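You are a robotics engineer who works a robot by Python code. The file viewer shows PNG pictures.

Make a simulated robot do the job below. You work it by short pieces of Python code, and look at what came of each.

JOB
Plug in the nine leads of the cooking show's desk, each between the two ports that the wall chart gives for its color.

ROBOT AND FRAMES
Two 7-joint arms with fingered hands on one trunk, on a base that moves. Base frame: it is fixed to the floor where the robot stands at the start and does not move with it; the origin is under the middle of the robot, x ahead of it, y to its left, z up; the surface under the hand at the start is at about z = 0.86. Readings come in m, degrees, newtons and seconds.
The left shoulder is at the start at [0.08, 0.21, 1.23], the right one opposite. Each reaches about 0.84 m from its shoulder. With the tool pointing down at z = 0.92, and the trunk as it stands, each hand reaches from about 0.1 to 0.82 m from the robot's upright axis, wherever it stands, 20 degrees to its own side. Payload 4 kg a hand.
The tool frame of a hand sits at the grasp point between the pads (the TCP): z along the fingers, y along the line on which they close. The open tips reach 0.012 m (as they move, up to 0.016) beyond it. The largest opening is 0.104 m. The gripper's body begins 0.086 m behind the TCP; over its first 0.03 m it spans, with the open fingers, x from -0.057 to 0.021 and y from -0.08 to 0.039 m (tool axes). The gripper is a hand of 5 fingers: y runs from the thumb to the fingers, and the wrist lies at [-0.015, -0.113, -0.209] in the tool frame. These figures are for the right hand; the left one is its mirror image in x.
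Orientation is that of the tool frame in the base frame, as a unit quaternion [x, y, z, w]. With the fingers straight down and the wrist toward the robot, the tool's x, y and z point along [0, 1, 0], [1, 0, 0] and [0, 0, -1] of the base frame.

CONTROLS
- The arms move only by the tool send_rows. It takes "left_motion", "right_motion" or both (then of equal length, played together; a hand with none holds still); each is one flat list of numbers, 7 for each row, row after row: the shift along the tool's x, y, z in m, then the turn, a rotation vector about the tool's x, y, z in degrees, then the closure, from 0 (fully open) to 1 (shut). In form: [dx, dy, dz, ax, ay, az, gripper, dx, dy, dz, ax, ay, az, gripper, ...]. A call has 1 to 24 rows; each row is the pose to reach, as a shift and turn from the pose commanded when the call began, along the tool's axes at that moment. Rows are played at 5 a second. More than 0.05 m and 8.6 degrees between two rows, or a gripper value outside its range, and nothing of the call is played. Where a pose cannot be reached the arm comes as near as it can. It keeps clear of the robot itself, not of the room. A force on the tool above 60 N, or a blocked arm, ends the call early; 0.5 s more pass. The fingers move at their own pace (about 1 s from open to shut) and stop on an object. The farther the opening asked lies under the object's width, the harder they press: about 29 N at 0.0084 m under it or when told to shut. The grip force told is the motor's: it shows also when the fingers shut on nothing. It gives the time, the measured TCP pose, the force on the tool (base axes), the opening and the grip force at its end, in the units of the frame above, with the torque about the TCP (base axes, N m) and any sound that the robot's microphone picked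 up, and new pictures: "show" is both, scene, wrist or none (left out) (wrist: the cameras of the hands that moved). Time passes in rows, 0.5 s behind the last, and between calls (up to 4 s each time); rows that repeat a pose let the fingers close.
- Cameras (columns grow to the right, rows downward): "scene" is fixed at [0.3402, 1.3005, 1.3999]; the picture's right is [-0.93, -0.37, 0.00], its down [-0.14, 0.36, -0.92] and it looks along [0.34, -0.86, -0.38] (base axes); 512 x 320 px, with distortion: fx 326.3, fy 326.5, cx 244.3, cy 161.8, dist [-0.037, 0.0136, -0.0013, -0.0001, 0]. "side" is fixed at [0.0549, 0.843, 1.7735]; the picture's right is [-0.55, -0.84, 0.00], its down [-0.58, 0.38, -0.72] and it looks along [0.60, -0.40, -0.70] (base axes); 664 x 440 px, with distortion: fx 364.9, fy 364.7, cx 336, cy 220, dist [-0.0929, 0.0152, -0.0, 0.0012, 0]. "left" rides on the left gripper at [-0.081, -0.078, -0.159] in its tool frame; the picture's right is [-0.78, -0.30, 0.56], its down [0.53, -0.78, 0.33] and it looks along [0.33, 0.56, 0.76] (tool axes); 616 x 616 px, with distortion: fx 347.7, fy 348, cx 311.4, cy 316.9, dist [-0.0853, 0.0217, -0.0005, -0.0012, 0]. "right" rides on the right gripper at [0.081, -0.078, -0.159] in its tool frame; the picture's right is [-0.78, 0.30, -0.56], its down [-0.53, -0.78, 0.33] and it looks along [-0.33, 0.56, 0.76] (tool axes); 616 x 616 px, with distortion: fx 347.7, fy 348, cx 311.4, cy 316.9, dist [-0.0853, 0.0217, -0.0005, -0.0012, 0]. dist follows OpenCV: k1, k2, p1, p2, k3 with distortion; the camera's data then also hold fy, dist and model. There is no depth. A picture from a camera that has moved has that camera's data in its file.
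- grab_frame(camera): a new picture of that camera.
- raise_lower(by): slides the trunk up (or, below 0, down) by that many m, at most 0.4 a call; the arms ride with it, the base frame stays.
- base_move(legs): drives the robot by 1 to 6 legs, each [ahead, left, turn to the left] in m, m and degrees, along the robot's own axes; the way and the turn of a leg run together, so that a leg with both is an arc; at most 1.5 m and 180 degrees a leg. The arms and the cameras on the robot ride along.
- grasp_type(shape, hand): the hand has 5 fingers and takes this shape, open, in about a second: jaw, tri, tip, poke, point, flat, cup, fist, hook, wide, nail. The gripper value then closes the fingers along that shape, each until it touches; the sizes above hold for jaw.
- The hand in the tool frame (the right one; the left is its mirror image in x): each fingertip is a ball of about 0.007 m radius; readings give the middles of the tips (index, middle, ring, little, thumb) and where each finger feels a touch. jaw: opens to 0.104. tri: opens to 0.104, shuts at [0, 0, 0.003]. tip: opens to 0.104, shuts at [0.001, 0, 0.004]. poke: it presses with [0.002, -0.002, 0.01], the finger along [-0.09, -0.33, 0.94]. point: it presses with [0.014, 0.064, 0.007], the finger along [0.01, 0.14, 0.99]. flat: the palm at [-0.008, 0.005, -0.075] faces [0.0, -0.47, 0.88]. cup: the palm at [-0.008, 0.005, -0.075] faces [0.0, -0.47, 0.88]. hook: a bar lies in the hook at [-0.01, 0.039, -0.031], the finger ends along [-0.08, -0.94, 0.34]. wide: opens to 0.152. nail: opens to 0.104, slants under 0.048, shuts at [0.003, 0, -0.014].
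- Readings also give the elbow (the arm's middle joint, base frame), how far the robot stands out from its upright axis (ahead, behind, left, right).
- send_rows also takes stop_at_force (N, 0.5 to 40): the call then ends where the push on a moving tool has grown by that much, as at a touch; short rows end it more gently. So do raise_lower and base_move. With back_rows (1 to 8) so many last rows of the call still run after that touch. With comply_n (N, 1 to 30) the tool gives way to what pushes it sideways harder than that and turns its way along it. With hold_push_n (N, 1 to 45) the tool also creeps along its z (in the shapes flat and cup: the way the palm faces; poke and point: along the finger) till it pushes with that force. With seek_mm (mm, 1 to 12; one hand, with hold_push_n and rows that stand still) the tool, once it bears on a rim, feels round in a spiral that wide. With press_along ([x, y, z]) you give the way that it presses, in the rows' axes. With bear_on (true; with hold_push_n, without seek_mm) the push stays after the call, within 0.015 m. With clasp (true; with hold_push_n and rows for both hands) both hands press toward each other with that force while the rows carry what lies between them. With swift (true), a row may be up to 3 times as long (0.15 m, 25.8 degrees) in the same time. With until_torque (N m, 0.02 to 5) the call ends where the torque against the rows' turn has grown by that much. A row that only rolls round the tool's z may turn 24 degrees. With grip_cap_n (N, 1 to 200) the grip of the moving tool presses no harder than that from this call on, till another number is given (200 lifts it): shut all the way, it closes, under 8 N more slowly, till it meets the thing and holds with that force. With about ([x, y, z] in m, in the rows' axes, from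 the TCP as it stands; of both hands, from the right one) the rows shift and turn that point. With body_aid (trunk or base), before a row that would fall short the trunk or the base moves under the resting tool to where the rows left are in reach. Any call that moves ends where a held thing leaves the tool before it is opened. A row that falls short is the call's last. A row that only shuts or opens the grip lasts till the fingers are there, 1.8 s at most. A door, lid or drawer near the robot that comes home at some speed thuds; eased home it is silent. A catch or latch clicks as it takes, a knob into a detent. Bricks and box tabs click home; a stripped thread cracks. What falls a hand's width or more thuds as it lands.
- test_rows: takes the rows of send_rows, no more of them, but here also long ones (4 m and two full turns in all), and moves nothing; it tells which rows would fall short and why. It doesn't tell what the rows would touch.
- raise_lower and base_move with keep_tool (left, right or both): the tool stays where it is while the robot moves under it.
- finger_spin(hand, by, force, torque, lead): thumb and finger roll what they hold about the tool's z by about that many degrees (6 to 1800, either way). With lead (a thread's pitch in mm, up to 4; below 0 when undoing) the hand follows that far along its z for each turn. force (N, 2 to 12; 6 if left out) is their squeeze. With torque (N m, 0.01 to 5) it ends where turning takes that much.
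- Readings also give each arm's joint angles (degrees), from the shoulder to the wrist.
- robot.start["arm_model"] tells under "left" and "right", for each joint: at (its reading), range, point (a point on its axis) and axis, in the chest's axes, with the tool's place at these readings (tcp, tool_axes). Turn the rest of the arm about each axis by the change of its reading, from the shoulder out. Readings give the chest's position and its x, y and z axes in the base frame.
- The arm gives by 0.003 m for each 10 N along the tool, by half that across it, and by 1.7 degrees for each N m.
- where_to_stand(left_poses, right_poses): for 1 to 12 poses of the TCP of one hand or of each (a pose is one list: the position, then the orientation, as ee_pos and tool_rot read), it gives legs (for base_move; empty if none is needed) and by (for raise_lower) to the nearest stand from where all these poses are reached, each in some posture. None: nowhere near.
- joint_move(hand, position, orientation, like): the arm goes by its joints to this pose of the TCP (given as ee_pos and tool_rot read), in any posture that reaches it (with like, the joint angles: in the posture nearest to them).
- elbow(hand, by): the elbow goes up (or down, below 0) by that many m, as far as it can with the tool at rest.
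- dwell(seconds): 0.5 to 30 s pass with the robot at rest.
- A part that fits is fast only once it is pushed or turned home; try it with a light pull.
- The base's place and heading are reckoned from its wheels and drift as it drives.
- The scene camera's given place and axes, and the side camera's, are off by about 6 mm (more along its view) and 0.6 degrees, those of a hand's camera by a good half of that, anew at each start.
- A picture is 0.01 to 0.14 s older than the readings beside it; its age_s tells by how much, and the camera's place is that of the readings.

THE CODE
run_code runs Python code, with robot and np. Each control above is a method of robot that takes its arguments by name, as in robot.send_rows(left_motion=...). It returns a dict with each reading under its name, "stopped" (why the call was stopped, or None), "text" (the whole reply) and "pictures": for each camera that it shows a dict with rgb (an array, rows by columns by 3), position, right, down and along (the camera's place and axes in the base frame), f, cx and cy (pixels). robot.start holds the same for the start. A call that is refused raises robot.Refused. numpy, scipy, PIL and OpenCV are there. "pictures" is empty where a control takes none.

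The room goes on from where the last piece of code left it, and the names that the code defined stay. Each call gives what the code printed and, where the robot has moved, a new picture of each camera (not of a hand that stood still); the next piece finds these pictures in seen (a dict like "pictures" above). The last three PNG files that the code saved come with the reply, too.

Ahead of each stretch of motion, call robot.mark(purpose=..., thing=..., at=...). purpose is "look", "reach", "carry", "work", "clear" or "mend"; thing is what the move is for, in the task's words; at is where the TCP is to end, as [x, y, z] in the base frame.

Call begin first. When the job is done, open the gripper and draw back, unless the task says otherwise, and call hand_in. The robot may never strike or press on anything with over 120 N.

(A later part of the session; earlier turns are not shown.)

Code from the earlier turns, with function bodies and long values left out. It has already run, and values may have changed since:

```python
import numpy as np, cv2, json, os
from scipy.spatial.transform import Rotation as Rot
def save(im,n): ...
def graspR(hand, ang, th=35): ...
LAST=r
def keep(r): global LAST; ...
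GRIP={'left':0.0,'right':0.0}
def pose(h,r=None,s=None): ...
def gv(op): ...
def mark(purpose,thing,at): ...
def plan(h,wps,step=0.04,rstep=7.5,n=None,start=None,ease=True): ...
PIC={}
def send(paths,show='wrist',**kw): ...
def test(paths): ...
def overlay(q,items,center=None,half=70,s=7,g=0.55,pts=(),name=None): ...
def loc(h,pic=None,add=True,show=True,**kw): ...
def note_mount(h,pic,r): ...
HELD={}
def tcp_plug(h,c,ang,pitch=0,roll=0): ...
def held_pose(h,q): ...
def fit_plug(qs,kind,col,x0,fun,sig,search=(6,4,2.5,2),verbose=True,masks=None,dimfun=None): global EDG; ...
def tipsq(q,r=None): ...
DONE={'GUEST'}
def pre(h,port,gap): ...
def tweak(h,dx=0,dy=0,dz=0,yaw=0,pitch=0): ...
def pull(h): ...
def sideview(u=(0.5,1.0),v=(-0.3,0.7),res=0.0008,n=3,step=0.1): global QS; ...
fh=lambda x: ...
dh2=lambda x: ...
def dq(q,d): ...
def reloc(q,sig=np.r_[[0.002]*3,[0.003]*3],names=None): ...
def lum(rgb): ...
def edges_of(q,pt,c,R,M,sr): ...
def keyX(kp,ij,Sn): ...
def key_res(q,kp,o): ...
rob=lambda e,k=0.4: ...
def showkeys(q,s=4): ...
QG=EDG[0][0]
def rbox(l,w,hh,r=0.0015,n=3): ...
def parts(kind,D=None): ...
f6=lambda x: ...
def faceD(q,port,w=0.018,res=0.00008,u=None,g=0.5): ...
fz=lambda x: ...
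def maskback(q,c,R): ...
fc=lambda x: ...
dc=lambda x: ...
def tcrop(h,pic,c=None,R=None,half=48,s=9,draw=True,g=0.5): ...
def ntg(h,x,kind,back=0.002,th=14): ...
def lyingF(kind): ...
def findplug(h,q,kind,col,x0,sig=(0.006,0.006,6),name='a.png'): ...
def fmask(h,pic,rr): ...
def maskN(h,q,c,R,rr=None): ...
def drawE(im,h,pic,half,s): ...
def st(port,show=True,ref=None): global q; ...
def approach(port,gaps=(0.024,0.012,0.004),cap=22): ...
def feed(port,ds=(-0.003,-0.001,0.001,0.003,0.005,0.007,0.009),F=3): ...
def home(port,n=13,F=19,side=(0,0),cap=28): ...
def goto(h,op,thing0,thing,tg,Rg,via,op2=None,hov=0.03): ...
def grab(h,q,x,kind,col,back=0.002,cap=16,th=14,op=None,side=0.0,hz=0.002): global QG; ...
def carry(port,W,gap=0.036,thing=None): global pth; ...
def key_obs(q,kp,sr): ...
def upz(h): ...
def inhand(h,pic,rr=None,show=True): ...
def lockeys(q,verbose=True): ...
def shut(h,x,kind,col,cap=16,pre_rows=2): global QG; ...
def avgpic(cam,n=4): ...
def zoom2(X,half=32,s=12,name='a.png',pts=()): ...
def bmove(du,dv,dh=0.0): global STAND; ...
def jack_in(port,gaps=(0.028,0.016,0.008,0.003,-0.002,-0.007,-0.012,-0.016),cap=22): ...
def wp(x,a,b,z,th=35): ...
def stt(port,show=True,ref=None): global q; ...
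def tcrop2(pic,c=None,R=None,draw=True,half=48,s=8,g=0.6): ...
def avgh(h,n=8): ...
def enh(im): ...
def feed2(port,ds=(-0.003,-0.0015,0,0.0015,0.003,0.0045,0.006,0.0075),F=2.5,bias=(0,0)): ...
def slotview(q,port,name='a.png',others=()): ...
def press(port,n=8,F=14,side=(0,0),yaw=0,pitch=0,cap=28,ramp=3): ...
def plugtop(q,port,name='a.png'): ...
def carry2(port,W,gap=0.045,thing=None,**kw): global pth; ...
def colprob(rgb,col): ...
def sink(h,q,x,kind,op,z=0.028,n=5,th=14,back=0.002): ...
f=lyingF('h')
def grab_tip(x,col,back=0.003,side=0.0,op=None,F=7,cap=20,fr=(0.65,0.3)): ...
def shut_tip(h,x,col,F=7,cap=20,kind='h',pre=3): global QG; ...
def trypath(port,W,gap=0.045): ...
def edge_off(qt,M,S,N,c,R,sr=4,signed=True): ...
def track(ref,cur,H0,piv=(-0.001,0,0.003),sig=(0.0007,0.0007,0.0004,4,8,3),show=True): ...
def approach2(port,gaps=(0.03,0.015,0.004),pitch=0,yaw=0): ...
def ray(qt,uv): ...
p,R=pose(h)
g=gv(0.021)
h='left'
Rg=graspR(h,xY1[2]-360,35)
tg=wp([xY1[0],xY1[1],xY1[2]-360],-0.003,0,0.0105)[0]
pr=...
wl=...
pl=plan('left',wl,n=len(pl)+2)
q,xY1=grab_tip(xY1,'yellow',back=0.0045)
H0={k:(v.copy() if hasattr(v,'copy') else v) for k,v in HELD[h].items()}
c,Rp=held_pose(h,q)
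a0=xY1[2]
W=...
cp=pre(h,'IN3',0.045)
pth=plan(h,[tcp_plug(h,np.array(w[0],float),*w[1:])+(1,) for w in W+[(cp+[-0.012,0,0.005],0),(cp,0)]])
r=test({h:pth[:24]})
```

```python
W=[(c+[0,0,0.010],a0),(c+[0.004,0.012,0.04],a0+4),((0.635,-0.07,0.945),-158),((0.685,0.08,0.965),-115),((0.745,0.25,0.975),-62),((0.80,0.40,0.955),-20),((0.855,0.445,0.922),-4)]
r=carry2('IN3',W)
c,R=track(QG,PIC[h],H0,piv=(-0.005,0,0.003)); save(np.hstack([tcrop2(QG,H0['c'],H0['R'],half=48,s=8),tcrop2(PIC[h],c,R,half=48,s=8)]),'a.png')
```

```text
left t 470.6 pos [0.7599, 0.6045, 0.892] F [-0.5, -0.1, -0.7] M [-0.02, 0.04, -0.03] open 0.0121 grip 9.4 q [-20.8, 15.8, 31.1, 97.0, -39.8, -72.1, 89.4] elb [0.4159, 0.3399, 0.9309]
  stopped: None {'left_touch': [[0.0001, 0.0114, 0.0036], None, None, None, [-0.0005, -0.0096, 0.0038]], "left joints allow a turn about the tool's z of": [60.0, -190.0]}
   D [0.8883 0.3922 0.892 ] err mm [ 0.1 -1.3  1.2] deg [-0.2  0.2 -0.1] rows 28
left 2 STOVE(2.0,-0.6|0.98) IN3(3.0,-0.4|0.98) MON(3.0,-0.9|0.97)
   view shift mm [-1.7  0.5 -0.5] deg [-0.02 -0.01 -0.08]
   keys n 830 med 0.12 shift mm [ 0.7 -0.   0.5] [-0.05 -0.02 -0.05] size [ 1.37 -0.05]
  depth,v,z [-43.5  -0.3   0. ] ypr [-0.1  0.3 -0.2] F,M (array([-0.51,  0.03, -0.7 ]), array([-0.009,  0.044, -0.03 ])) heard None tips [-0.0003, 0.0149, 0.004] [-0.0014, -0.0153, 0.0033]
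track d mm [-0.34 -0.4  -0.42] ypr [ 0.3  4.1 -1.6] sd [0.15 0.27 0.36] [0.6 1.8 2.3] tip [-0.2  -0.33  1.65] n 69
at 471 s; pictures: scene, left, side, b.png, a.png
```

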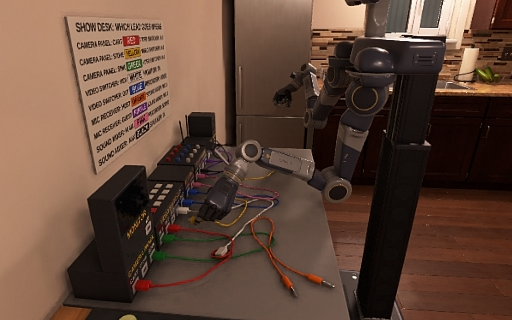

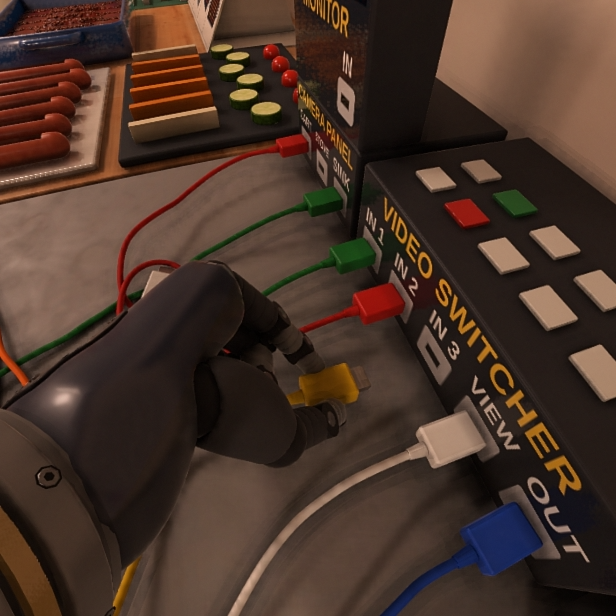

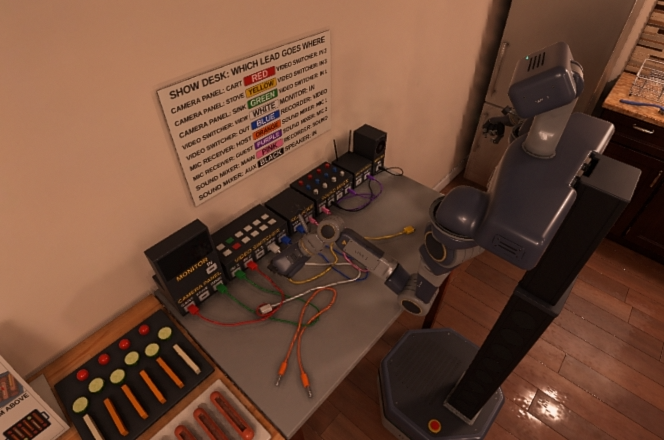

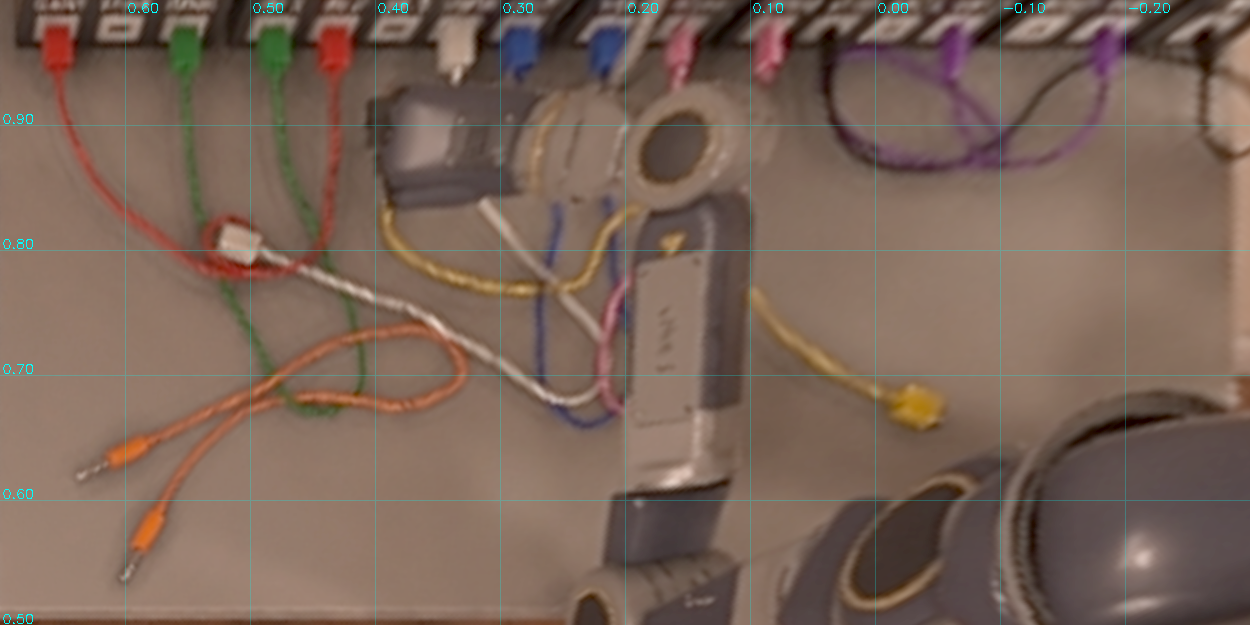

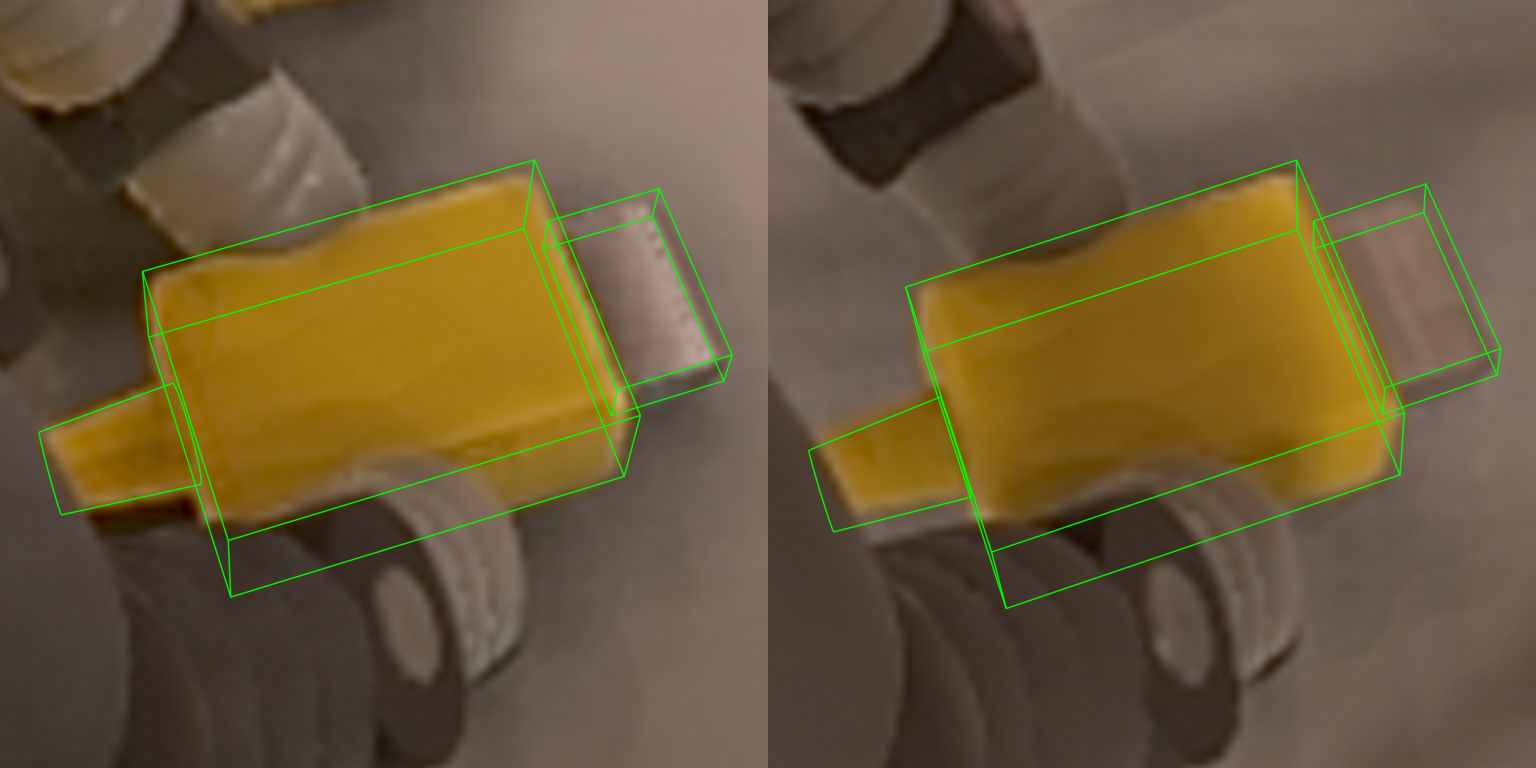

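```python
A=enh(tcrop2(QG,draw=False,half=44,s=9)); B=enh(tcrop2(PIC[h],draw=False,half=44,s=9))
def chroma(pic):
    p2=dict(pic); x=pic['rgb'].astype(float); m=np.clip((x[...,1]-x[...,2])/(x.sum(2)+20)*700,0,255).astype(np.uint8); p2['rgb']=np.repeat(m[...,None],3,2); return tcrop2(p2,draw=False,half=44,s=9,g=1)
im=np.hstack([A,B])
for k in range(0,792,50): 
    for j in range(0,792,50): cv2.circle(im,(k,j),1,(0,255,255),-1); cv2.circle(im,(k+792,j),1,(0,255,255),-1)
save(im,'a.png')
cm=chroma(QG); cm2=chroma(PIC[h]); ov=np.stack([cm[...,0],cm2[...,0],cm2[...,0]],2); save(np.hstack([ov,np.stack([A.mean(2),B.mean(2),B.mean(2)],2).astype(np.uint8)]),'b.png')
```

```text
at 471 s; pictures: a.png, b.png
```

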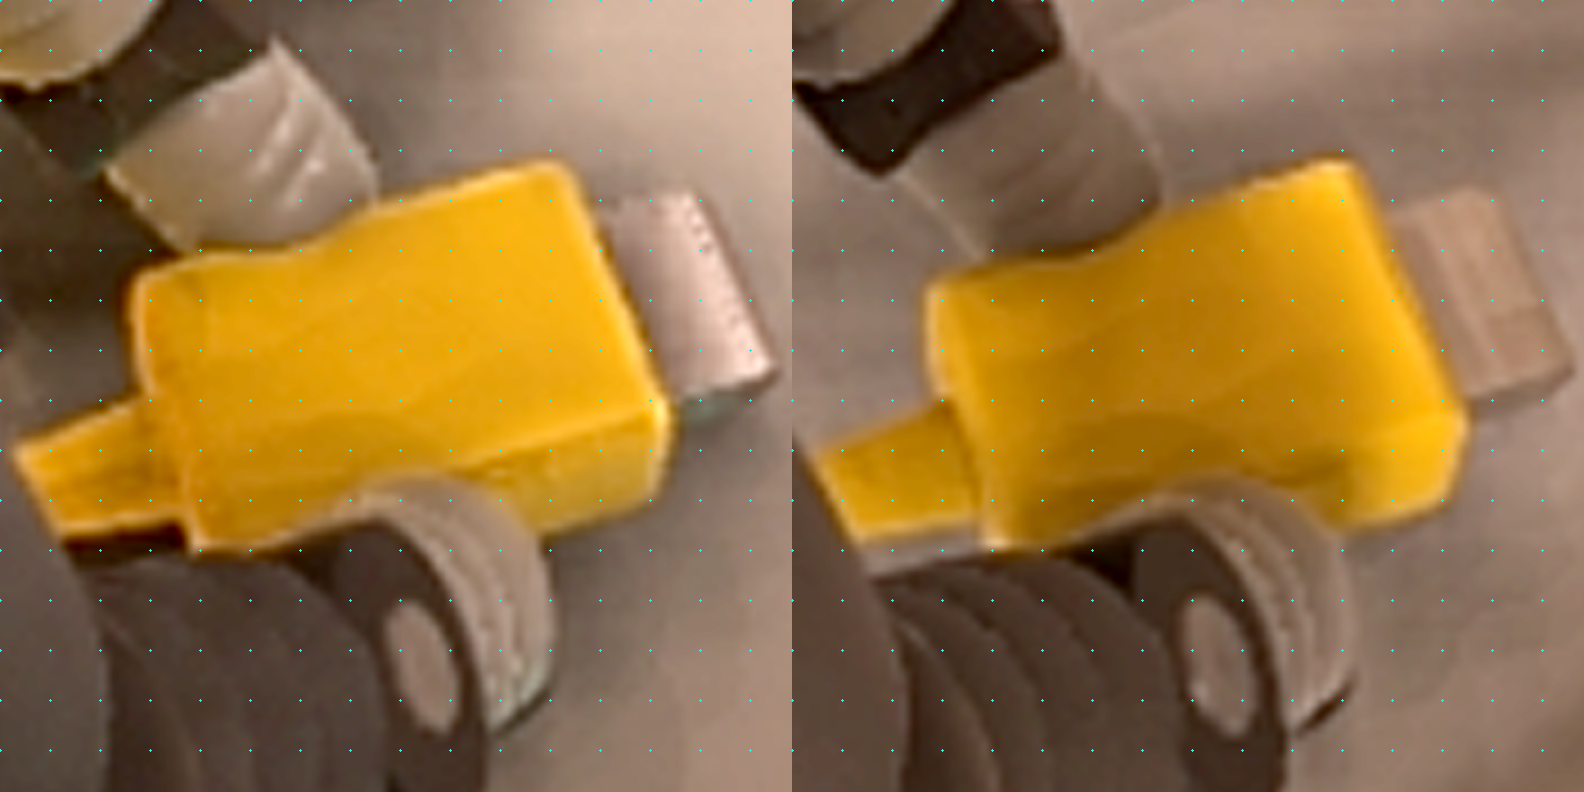

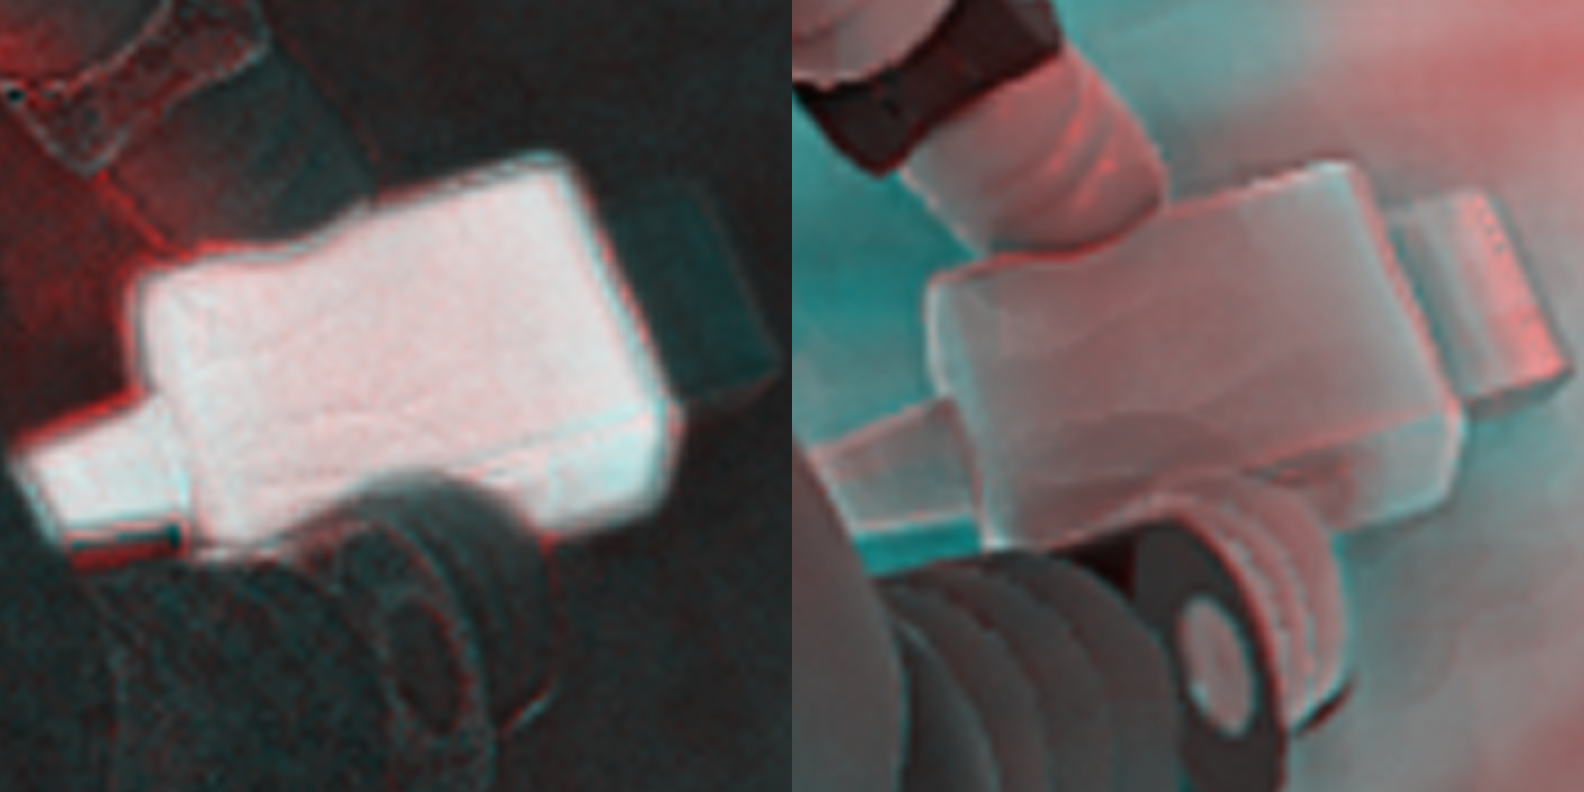

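```python
tweak(h,dy=-0.0002,dz=0.0002,yaw=0.6,pitch=1.0)
ref1=dict(PIC[h]); H1={k:(v.copy() if hasattr(v,'copy') else v) for k,v in HELD[h].items()}
def cmp(pa,pb,name='b.png'):
    A=enh(tcrop2(pa,draw=False,half=44,s=9)); B=enh(tcrop2(pb,draw=False,half=44,s=9)); save(np.hstack([B,np.stack([A.mean(2),B.mean(2),B.mean(2)],2).astype(np.uint8)]),name)
c,R=approach2('IN3',pitch=0.3); track(ref1,PIC[h],H1,piv=(-0.005,0,0.003)); cmp(ref1,PIC[h])
save(tcrop2(PIC[h],half=56,s=8),'a.png')
```

```text
left t 472.5 pos [0.7997, 0.6153, 0.8879] F [-0.1, -0.6, 0.8] M [0.02, 0.04, 0.01] open 0.0121 grip 8.8 q [-18.1, 23.4, 30.5, 88.1, -42.3, -69.5, 88.2] elb [0.4557, 0.3387, 0.9431]
  stopped: None {'left_touch': [[-0.0003, 0.0107, 0.0042], None, None, None, [-0.0014, -0.0096, 0.0038]], "left joints allow a turn about the tool's z of": [60.0, -160.0]}
   D [0.9296 0.3924 0.8879] F desk [-0.3 -0.6  0.8]
[[-0.0003, 0.0107, 0.0042], None, None, None, [-0.0014, -0.0096, 0.0038]]
left 2 STOVE(2.0,2.3|0.97) IN3(3.0,3.1|0.96) MON(2.4,1.6|0.96)
   view shift mm [-0.7  1.7 -0.5] deg [ 0.21 -0.12 -0.03]
   keys n 1264 med 0.15 shift mm [ 0.2 -0.5  1.2] [-0.11 -0.01 -0.08] size [0.74 0.01]
  depth,v,z [-4.4 -0.  -1.2] ypr [ 0.  -0.2 -0.2] F,M (array([-0.25, -0.55,  0.8 ]), array([0.03 , 0.033, 0.01 ])) heard None tips [-0.0003, 0.0149, 0.004] [-0.0014, -0.0153, 0.0033]
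track d mm [-0.4  -0.52 -0.23] ypr [ 0.4  6.9 -0.6] sd [0.13 0.23 0.35] [0.5 1.3 2.3] tip [-0.22 -0.4   2.76] n 71
camera u 0.9057996453399235
track d mm [-0.08 -0.12  0.13] ypr [0.1 0.9 0.2] sd [0.15 0.23 0.31] [0.5 1.5 2.1] tip [-0.03 -0.08  0.57] n 74
at 473 s; pictures: scene, left, side, b.png, a.png
```

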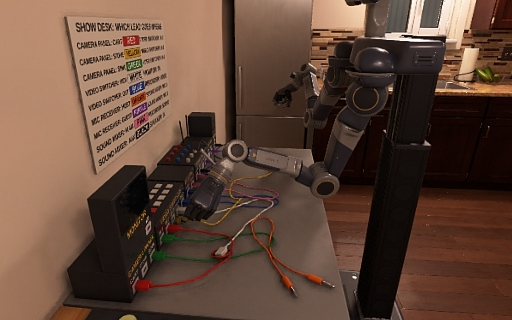

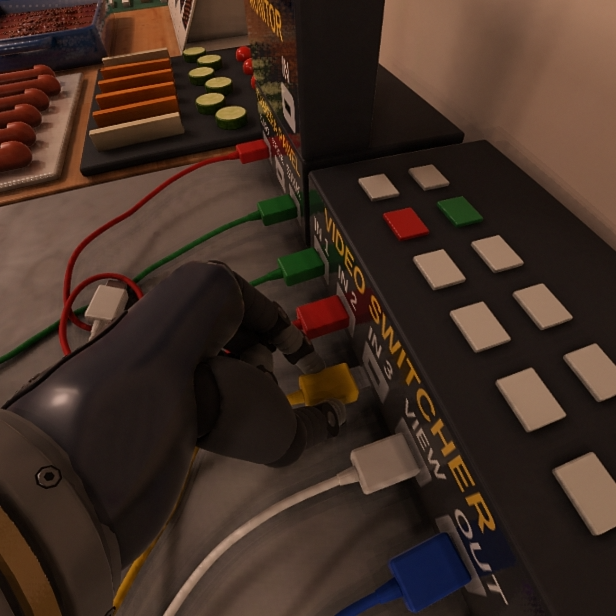

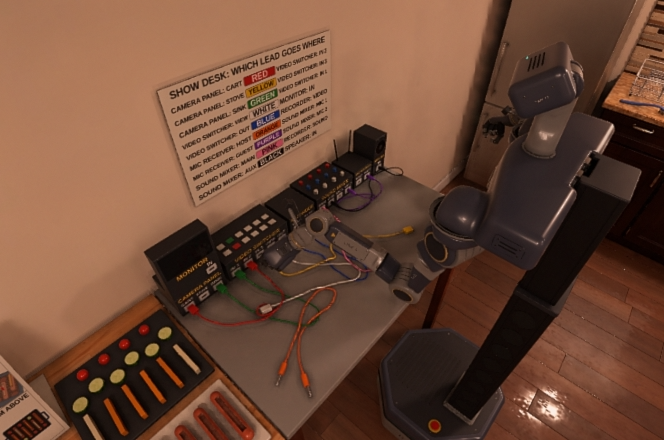

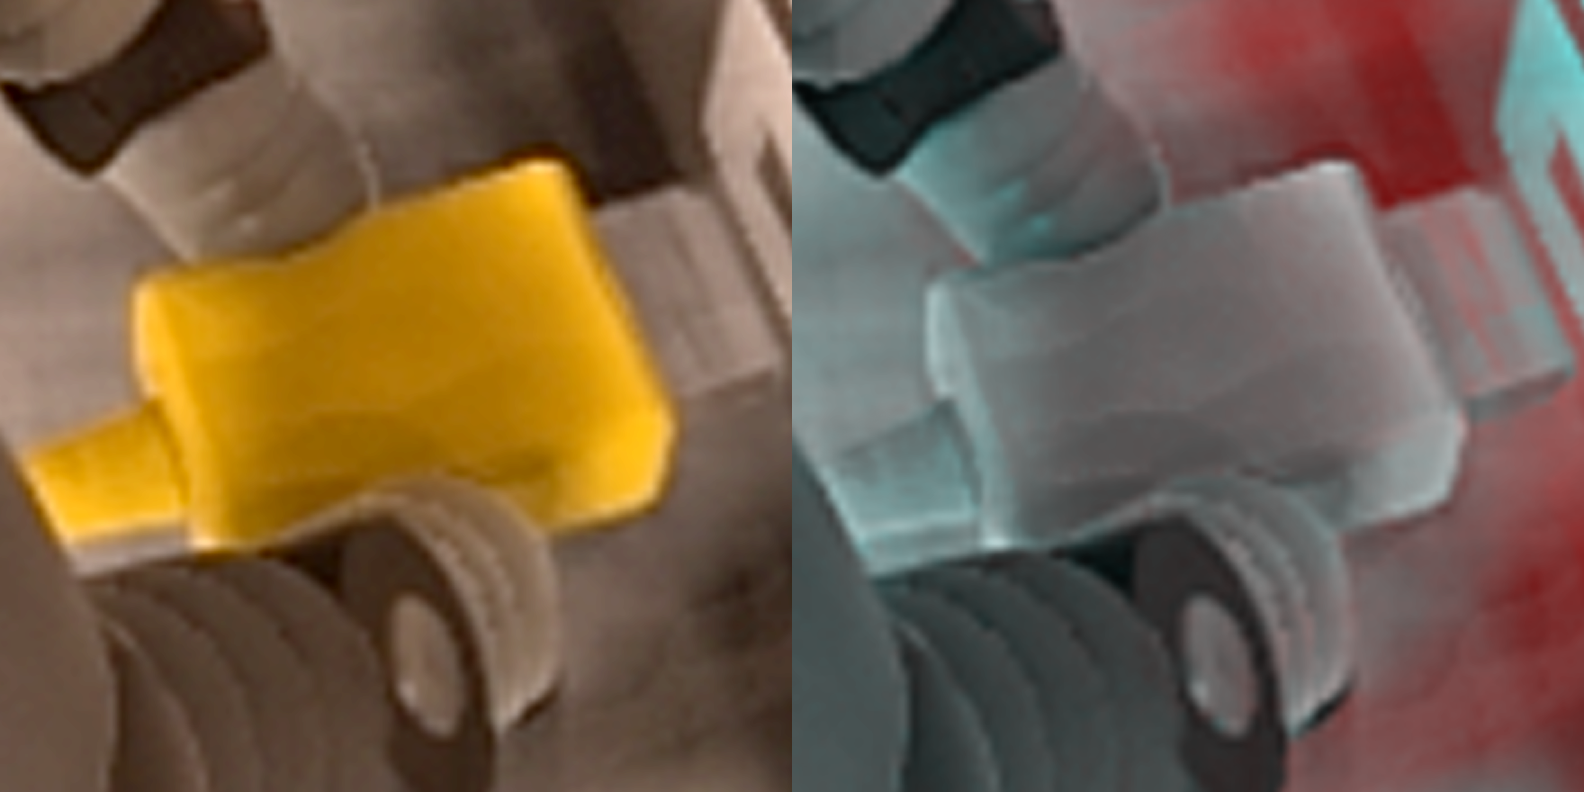

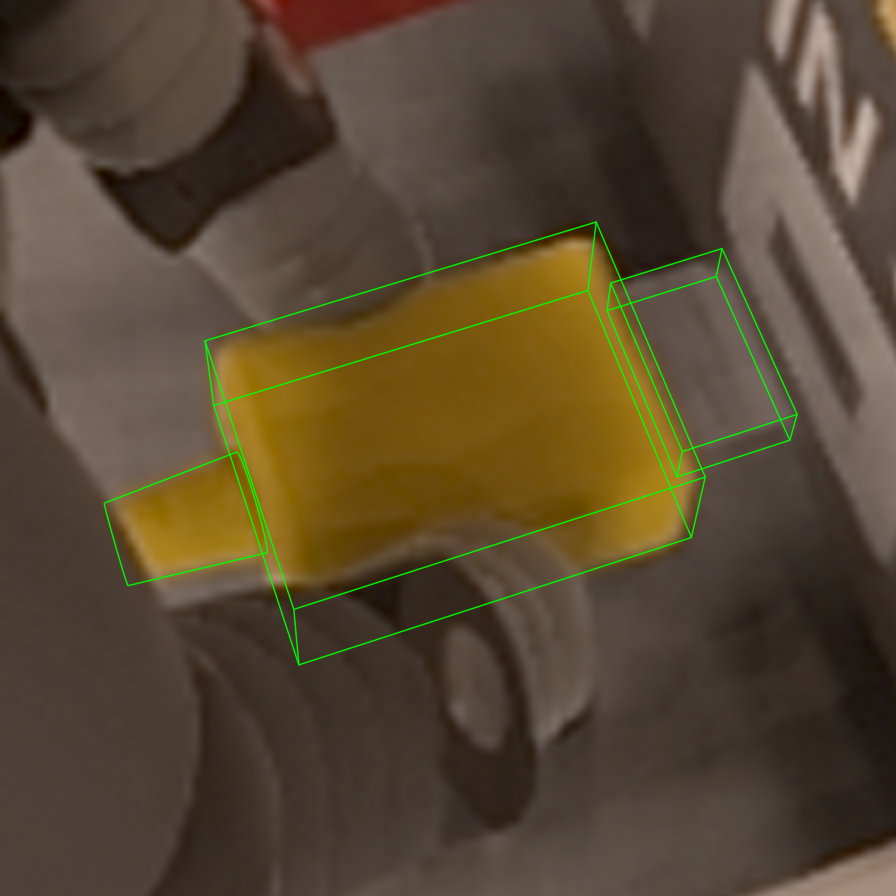

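```python
r=feed2('IN3',bias=(0.0002,0.0004)); slotview(q,'IN3','b.png',others=('STOVE',)); plugtop(q,'IN3','c.png');
```

```text
tip error [-4.4 -0.  -1.1]
left t 474.8 pos [0.8036, 0.6179, 0.8896] F [0.7, 0.3, 0.6] M [0.02, 0.02, -0.02] open 0.0122 grip 12.4 q [-17.5, 24.6, 30.4, 87.0, -42.7, -69.2, 87.9] elb [0.4605, 0.3408, 0.9443]
  stopped: stopped in row 7 (left hand): the force on the tool changed by as much as was asked; the commanded pose now lies on the row's line, as far along as the tool got {'left_touch': [[-0.0007, 0.0117, 0.0034], None, None, None, [-0.0009, -0.0099, 0.0021]], "left joints allow a turn about the tool's z of": [60.0, -150.0], 'stopped in row 7 (left hand)': "the force on the tool changed by as much as was asked; the commanded pose now lies on the row's line, as far along as the tool got"}
   D [0.934  0.3939 0.8896] F desk [0.8 0.1 0.6]
left 2 STOVE(2.3,0.2|0.97) MON(3.2,0.0|0.95)
   view shift mm [-1.8  0.9 -0.2] deg [ 0.03 -0.03 -0.03]
   keys n 1336 med 0.16 shift mm [ 0.1 -1.   0.9] [-0.07 -0.01 -0.04] size [0.68 0.03]
  depth,v,z [1.2 0.7 0.7] ypr [-0.  -0.2 -0.3] F,M (array([0.75, 0.11, 0.6 ]), array([ 0.025,  0.014, -0.02 ])) heard None tips [-0.0003, 0.0149, 0.004] [-0.0013, -0.0146, 0.003]
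at 475 s; pictures: scene, left, side, a.png, b.png, c.png
```

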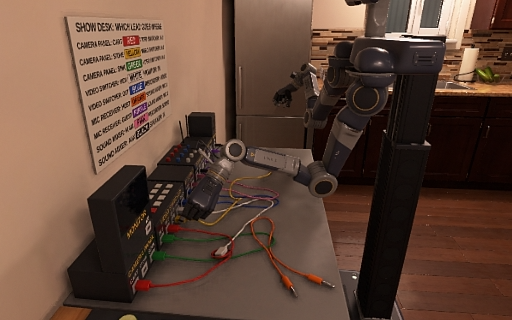

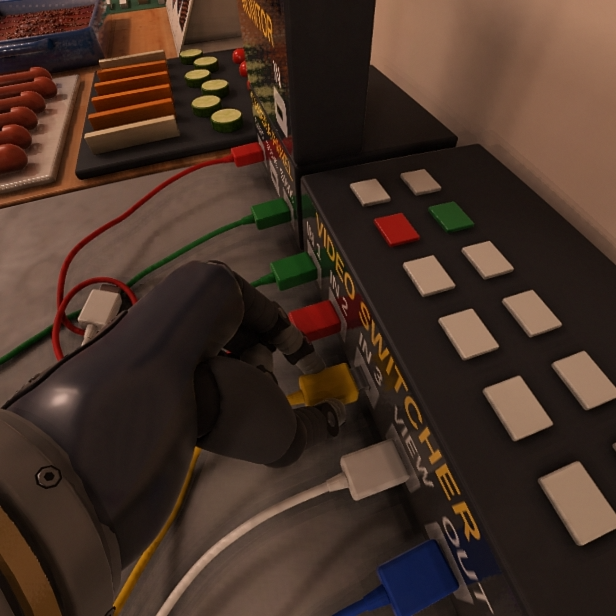

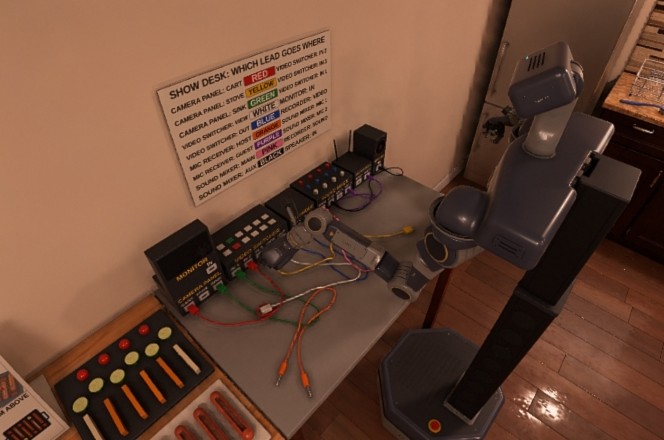

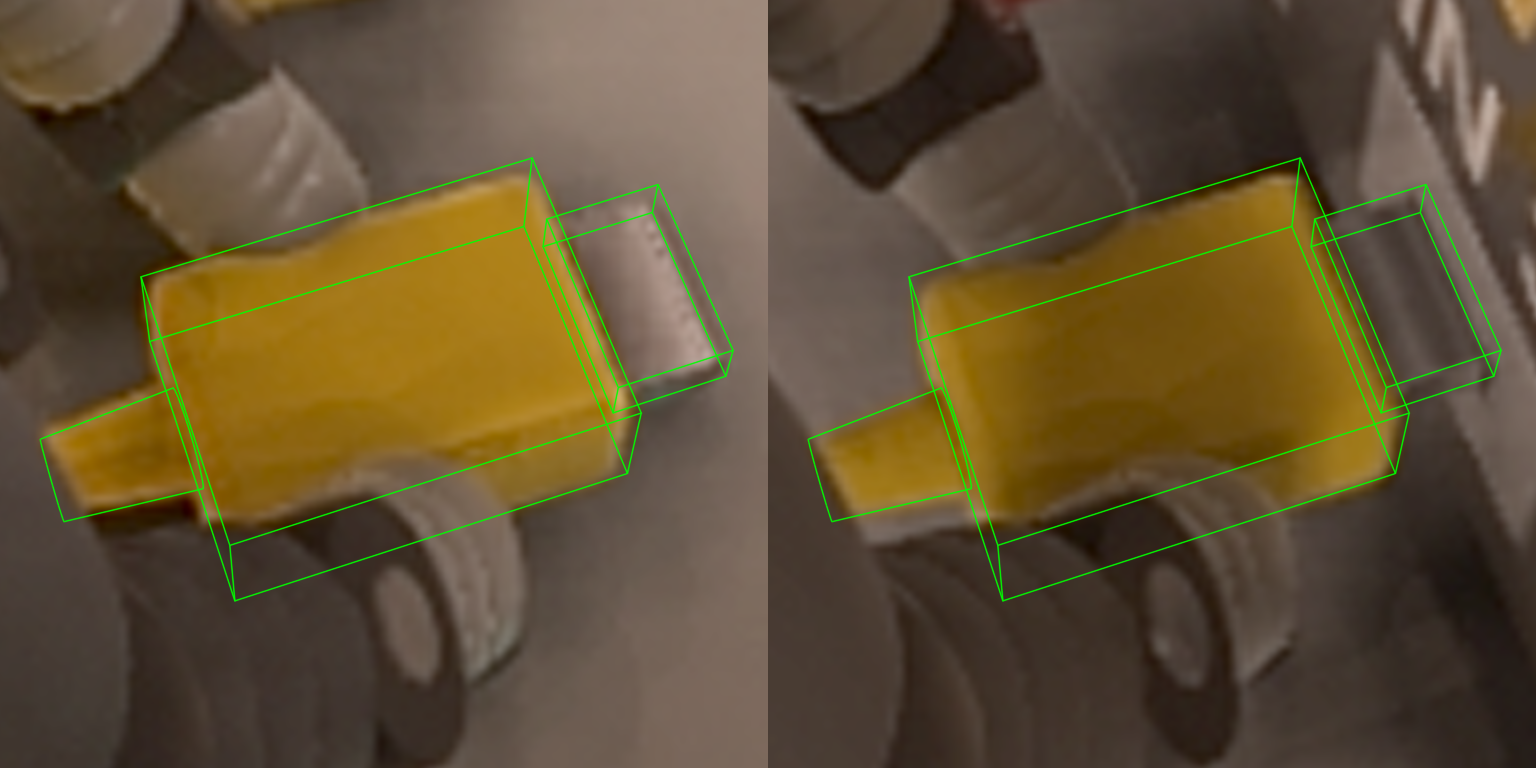

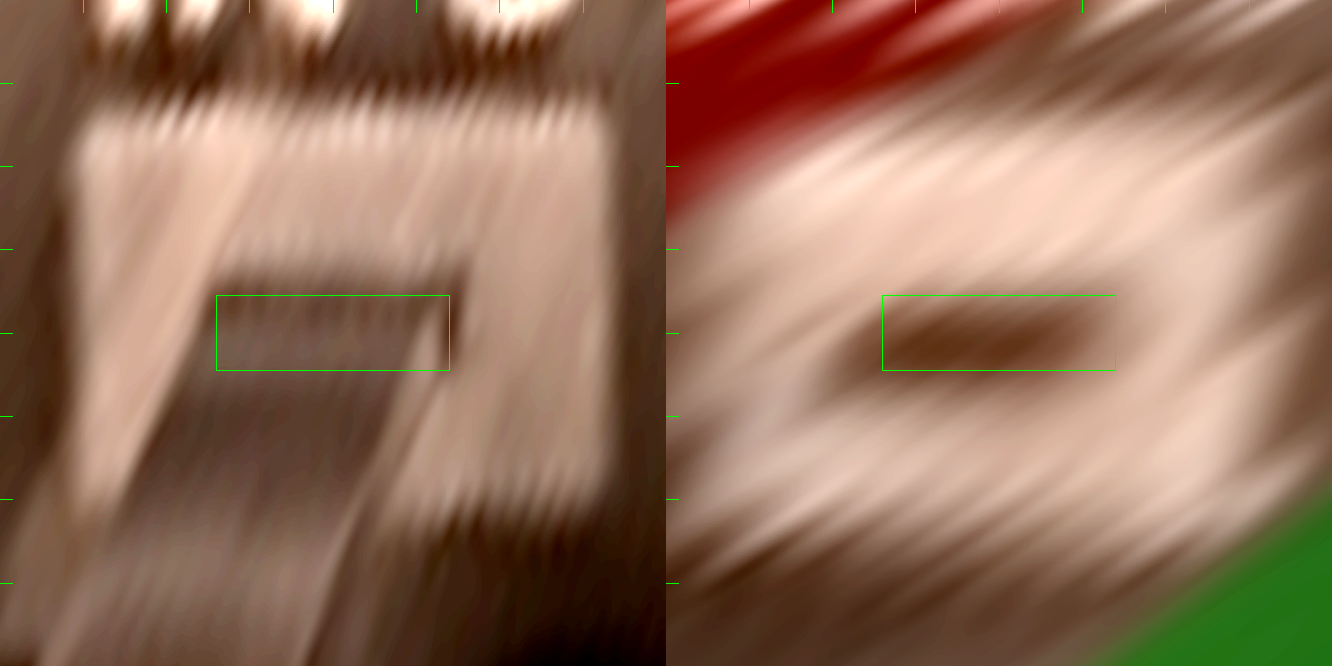

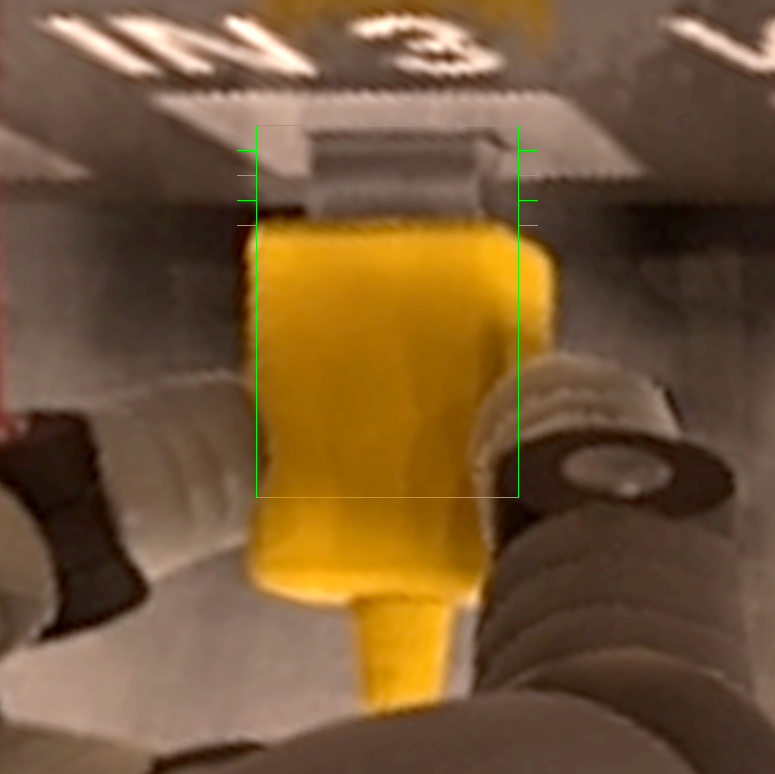

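```python
r=press('IN3',n=13,F=18,side=(-0.003,-0.0006),yaw=2.0,ramp=4); plugtop(q,'IN3','b.png')
if r.get('heard')=='snap': r=pull(h)
save(sideview(),'c.png')
```

```text
left t 477.6 pos [0.8157, 0.6189, 0.8893] F [-16.9, -5.9, 2.5] M [-0.02, 0.06, 0.07] open 0.0111 grip 28.4 q [-17.3, 28.0, 29.8, 82.0, -46.7, -69.8, 91.5] elb [0.4771, 0.3365, 0.951]
  stopped: None {'left_mean force': [-13.63, -3.38, 1.63], 'left_touch': [[0.0001, 0.0112, 0.0038], None, None, None, [0.0007, -0.0102, 0.003]], 'right_mean force': [0.07, 0.13, -0.2], "left joints allow a turn about the tool's z of": [280.0, -140.0], 'heard': 'snap'}
   D [0.946  0.3917 0.8893] F desk [-17.9  -1.3   2.5]
left 2 
   view shift mm [0. 0. 0.] deg [0. 0. 0.]
   keys n 1433 med 0.16 shift mm [ 0.3 -0.8  0.6] [-0.1  -0.05 -0.1 ] size [0.4 0. ]
  depth,v,z [11.6  0.   0.6] ypr [2.6 0.2 0.1] F,M (array([-14.04,   0.27,   1.63]), array([-0.004,  0.063,  0.07 ])) heard snap tips [-0.0003, 0.0149, 0.004] [0.0004, -0.0141, 0.0025]
left t 479.1 pos [0.8129, 0.6169, 0.89] F [4.6, 3.2, 0.1] M [0.02, 0.04, 0.02] open 0.0109 grip 27.8 q [-17.9, 26.1, 29.8, 84.5, -45.6, -69.6, 91.5] elb [0.4663, 0.3401, 0.9448]
  stopped: None {'left_mean force': [0.4, 1.73, 0.39], 'left_touch': [[-0.0016, 0.012, 0.0038], None, None, None, [-0.001, -0.009, 0.0029]], 'right_mean force': [0.04, -0.05, 0.39], "left joints allow a turn about the tool's z of": [60.0, -150.0]}
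   D [0.9427 0.3905 0.89  ] F desk [5.3 1.9 0.1]
pull [5.27 1.9  0.1 ] moved mm -3.2
at 479 s; pictures: scene, left, side, a.png, b.png, c.png
```

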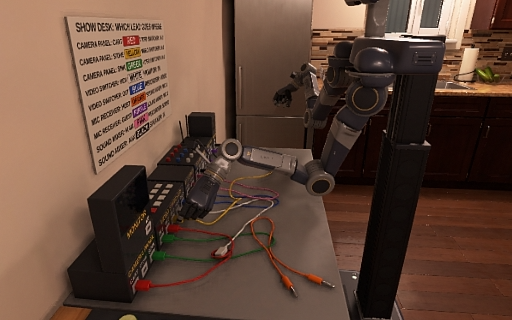

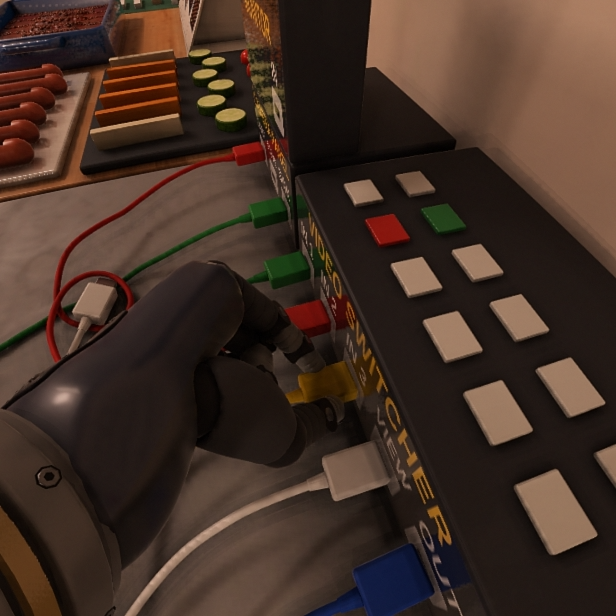

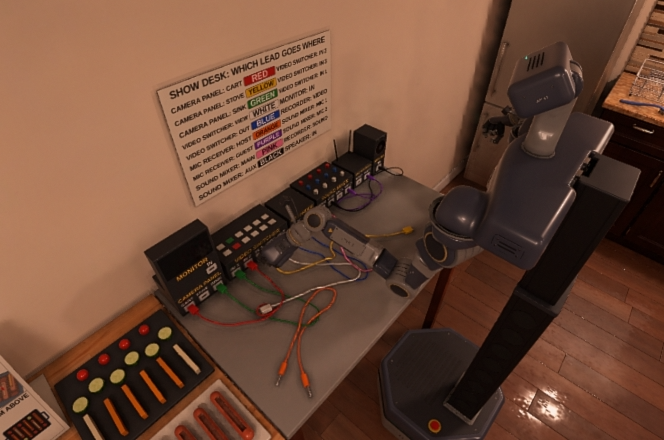

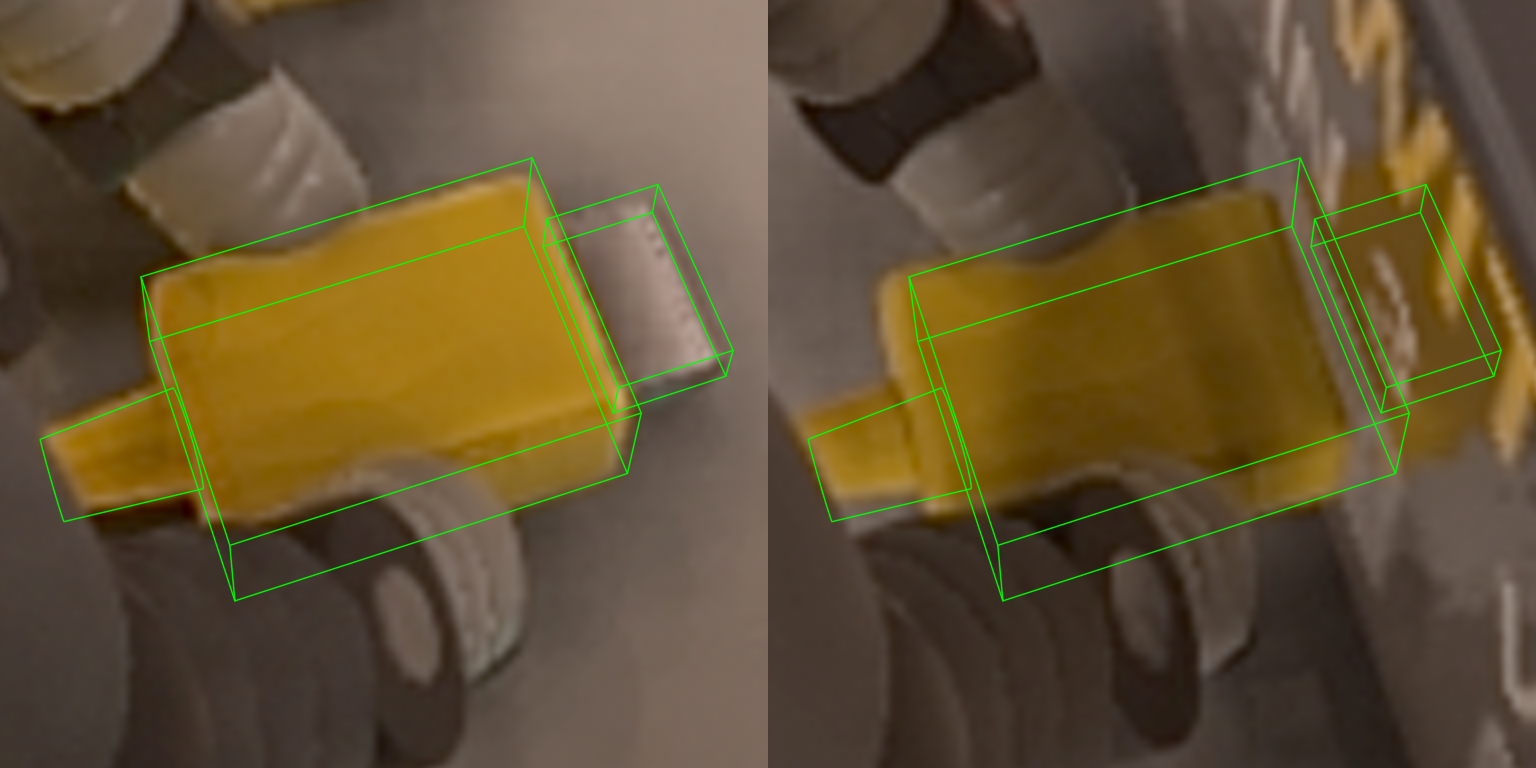

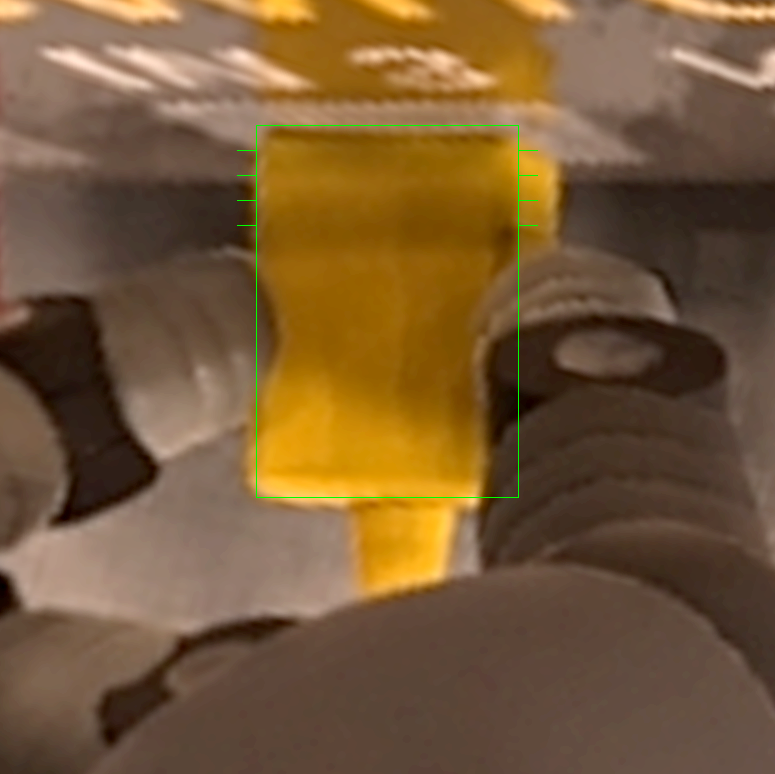

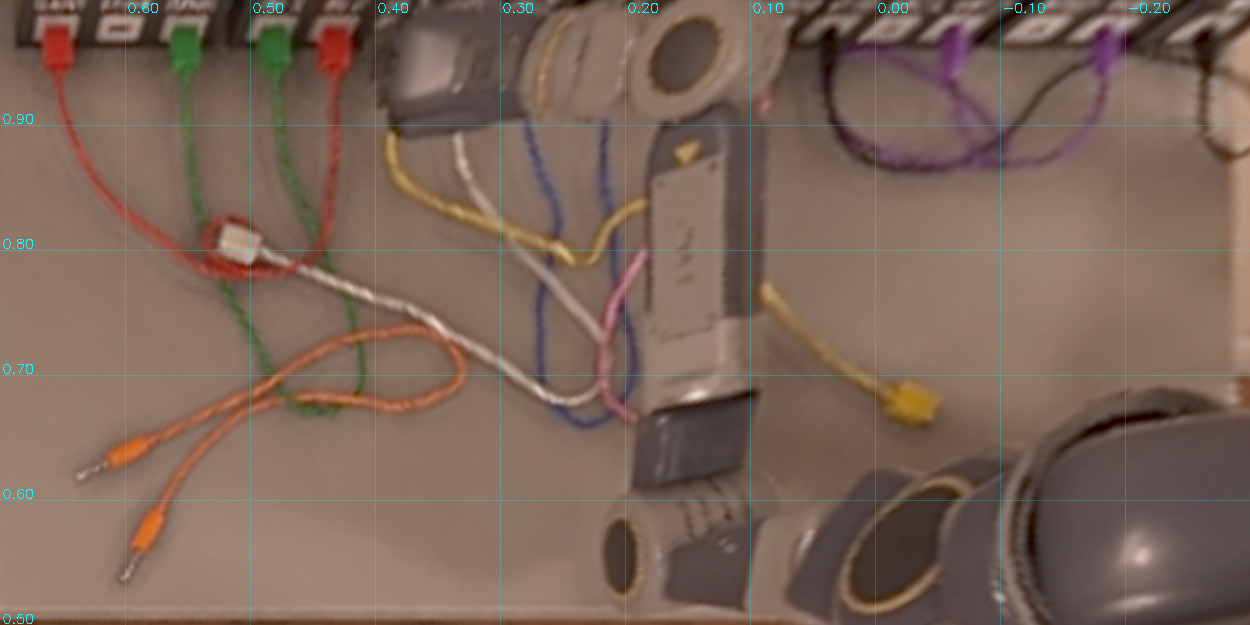

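```python
DONE.add('IN3')
import inspect
```

```text
at 479 s; pictures: none, as the robot has not moved
```

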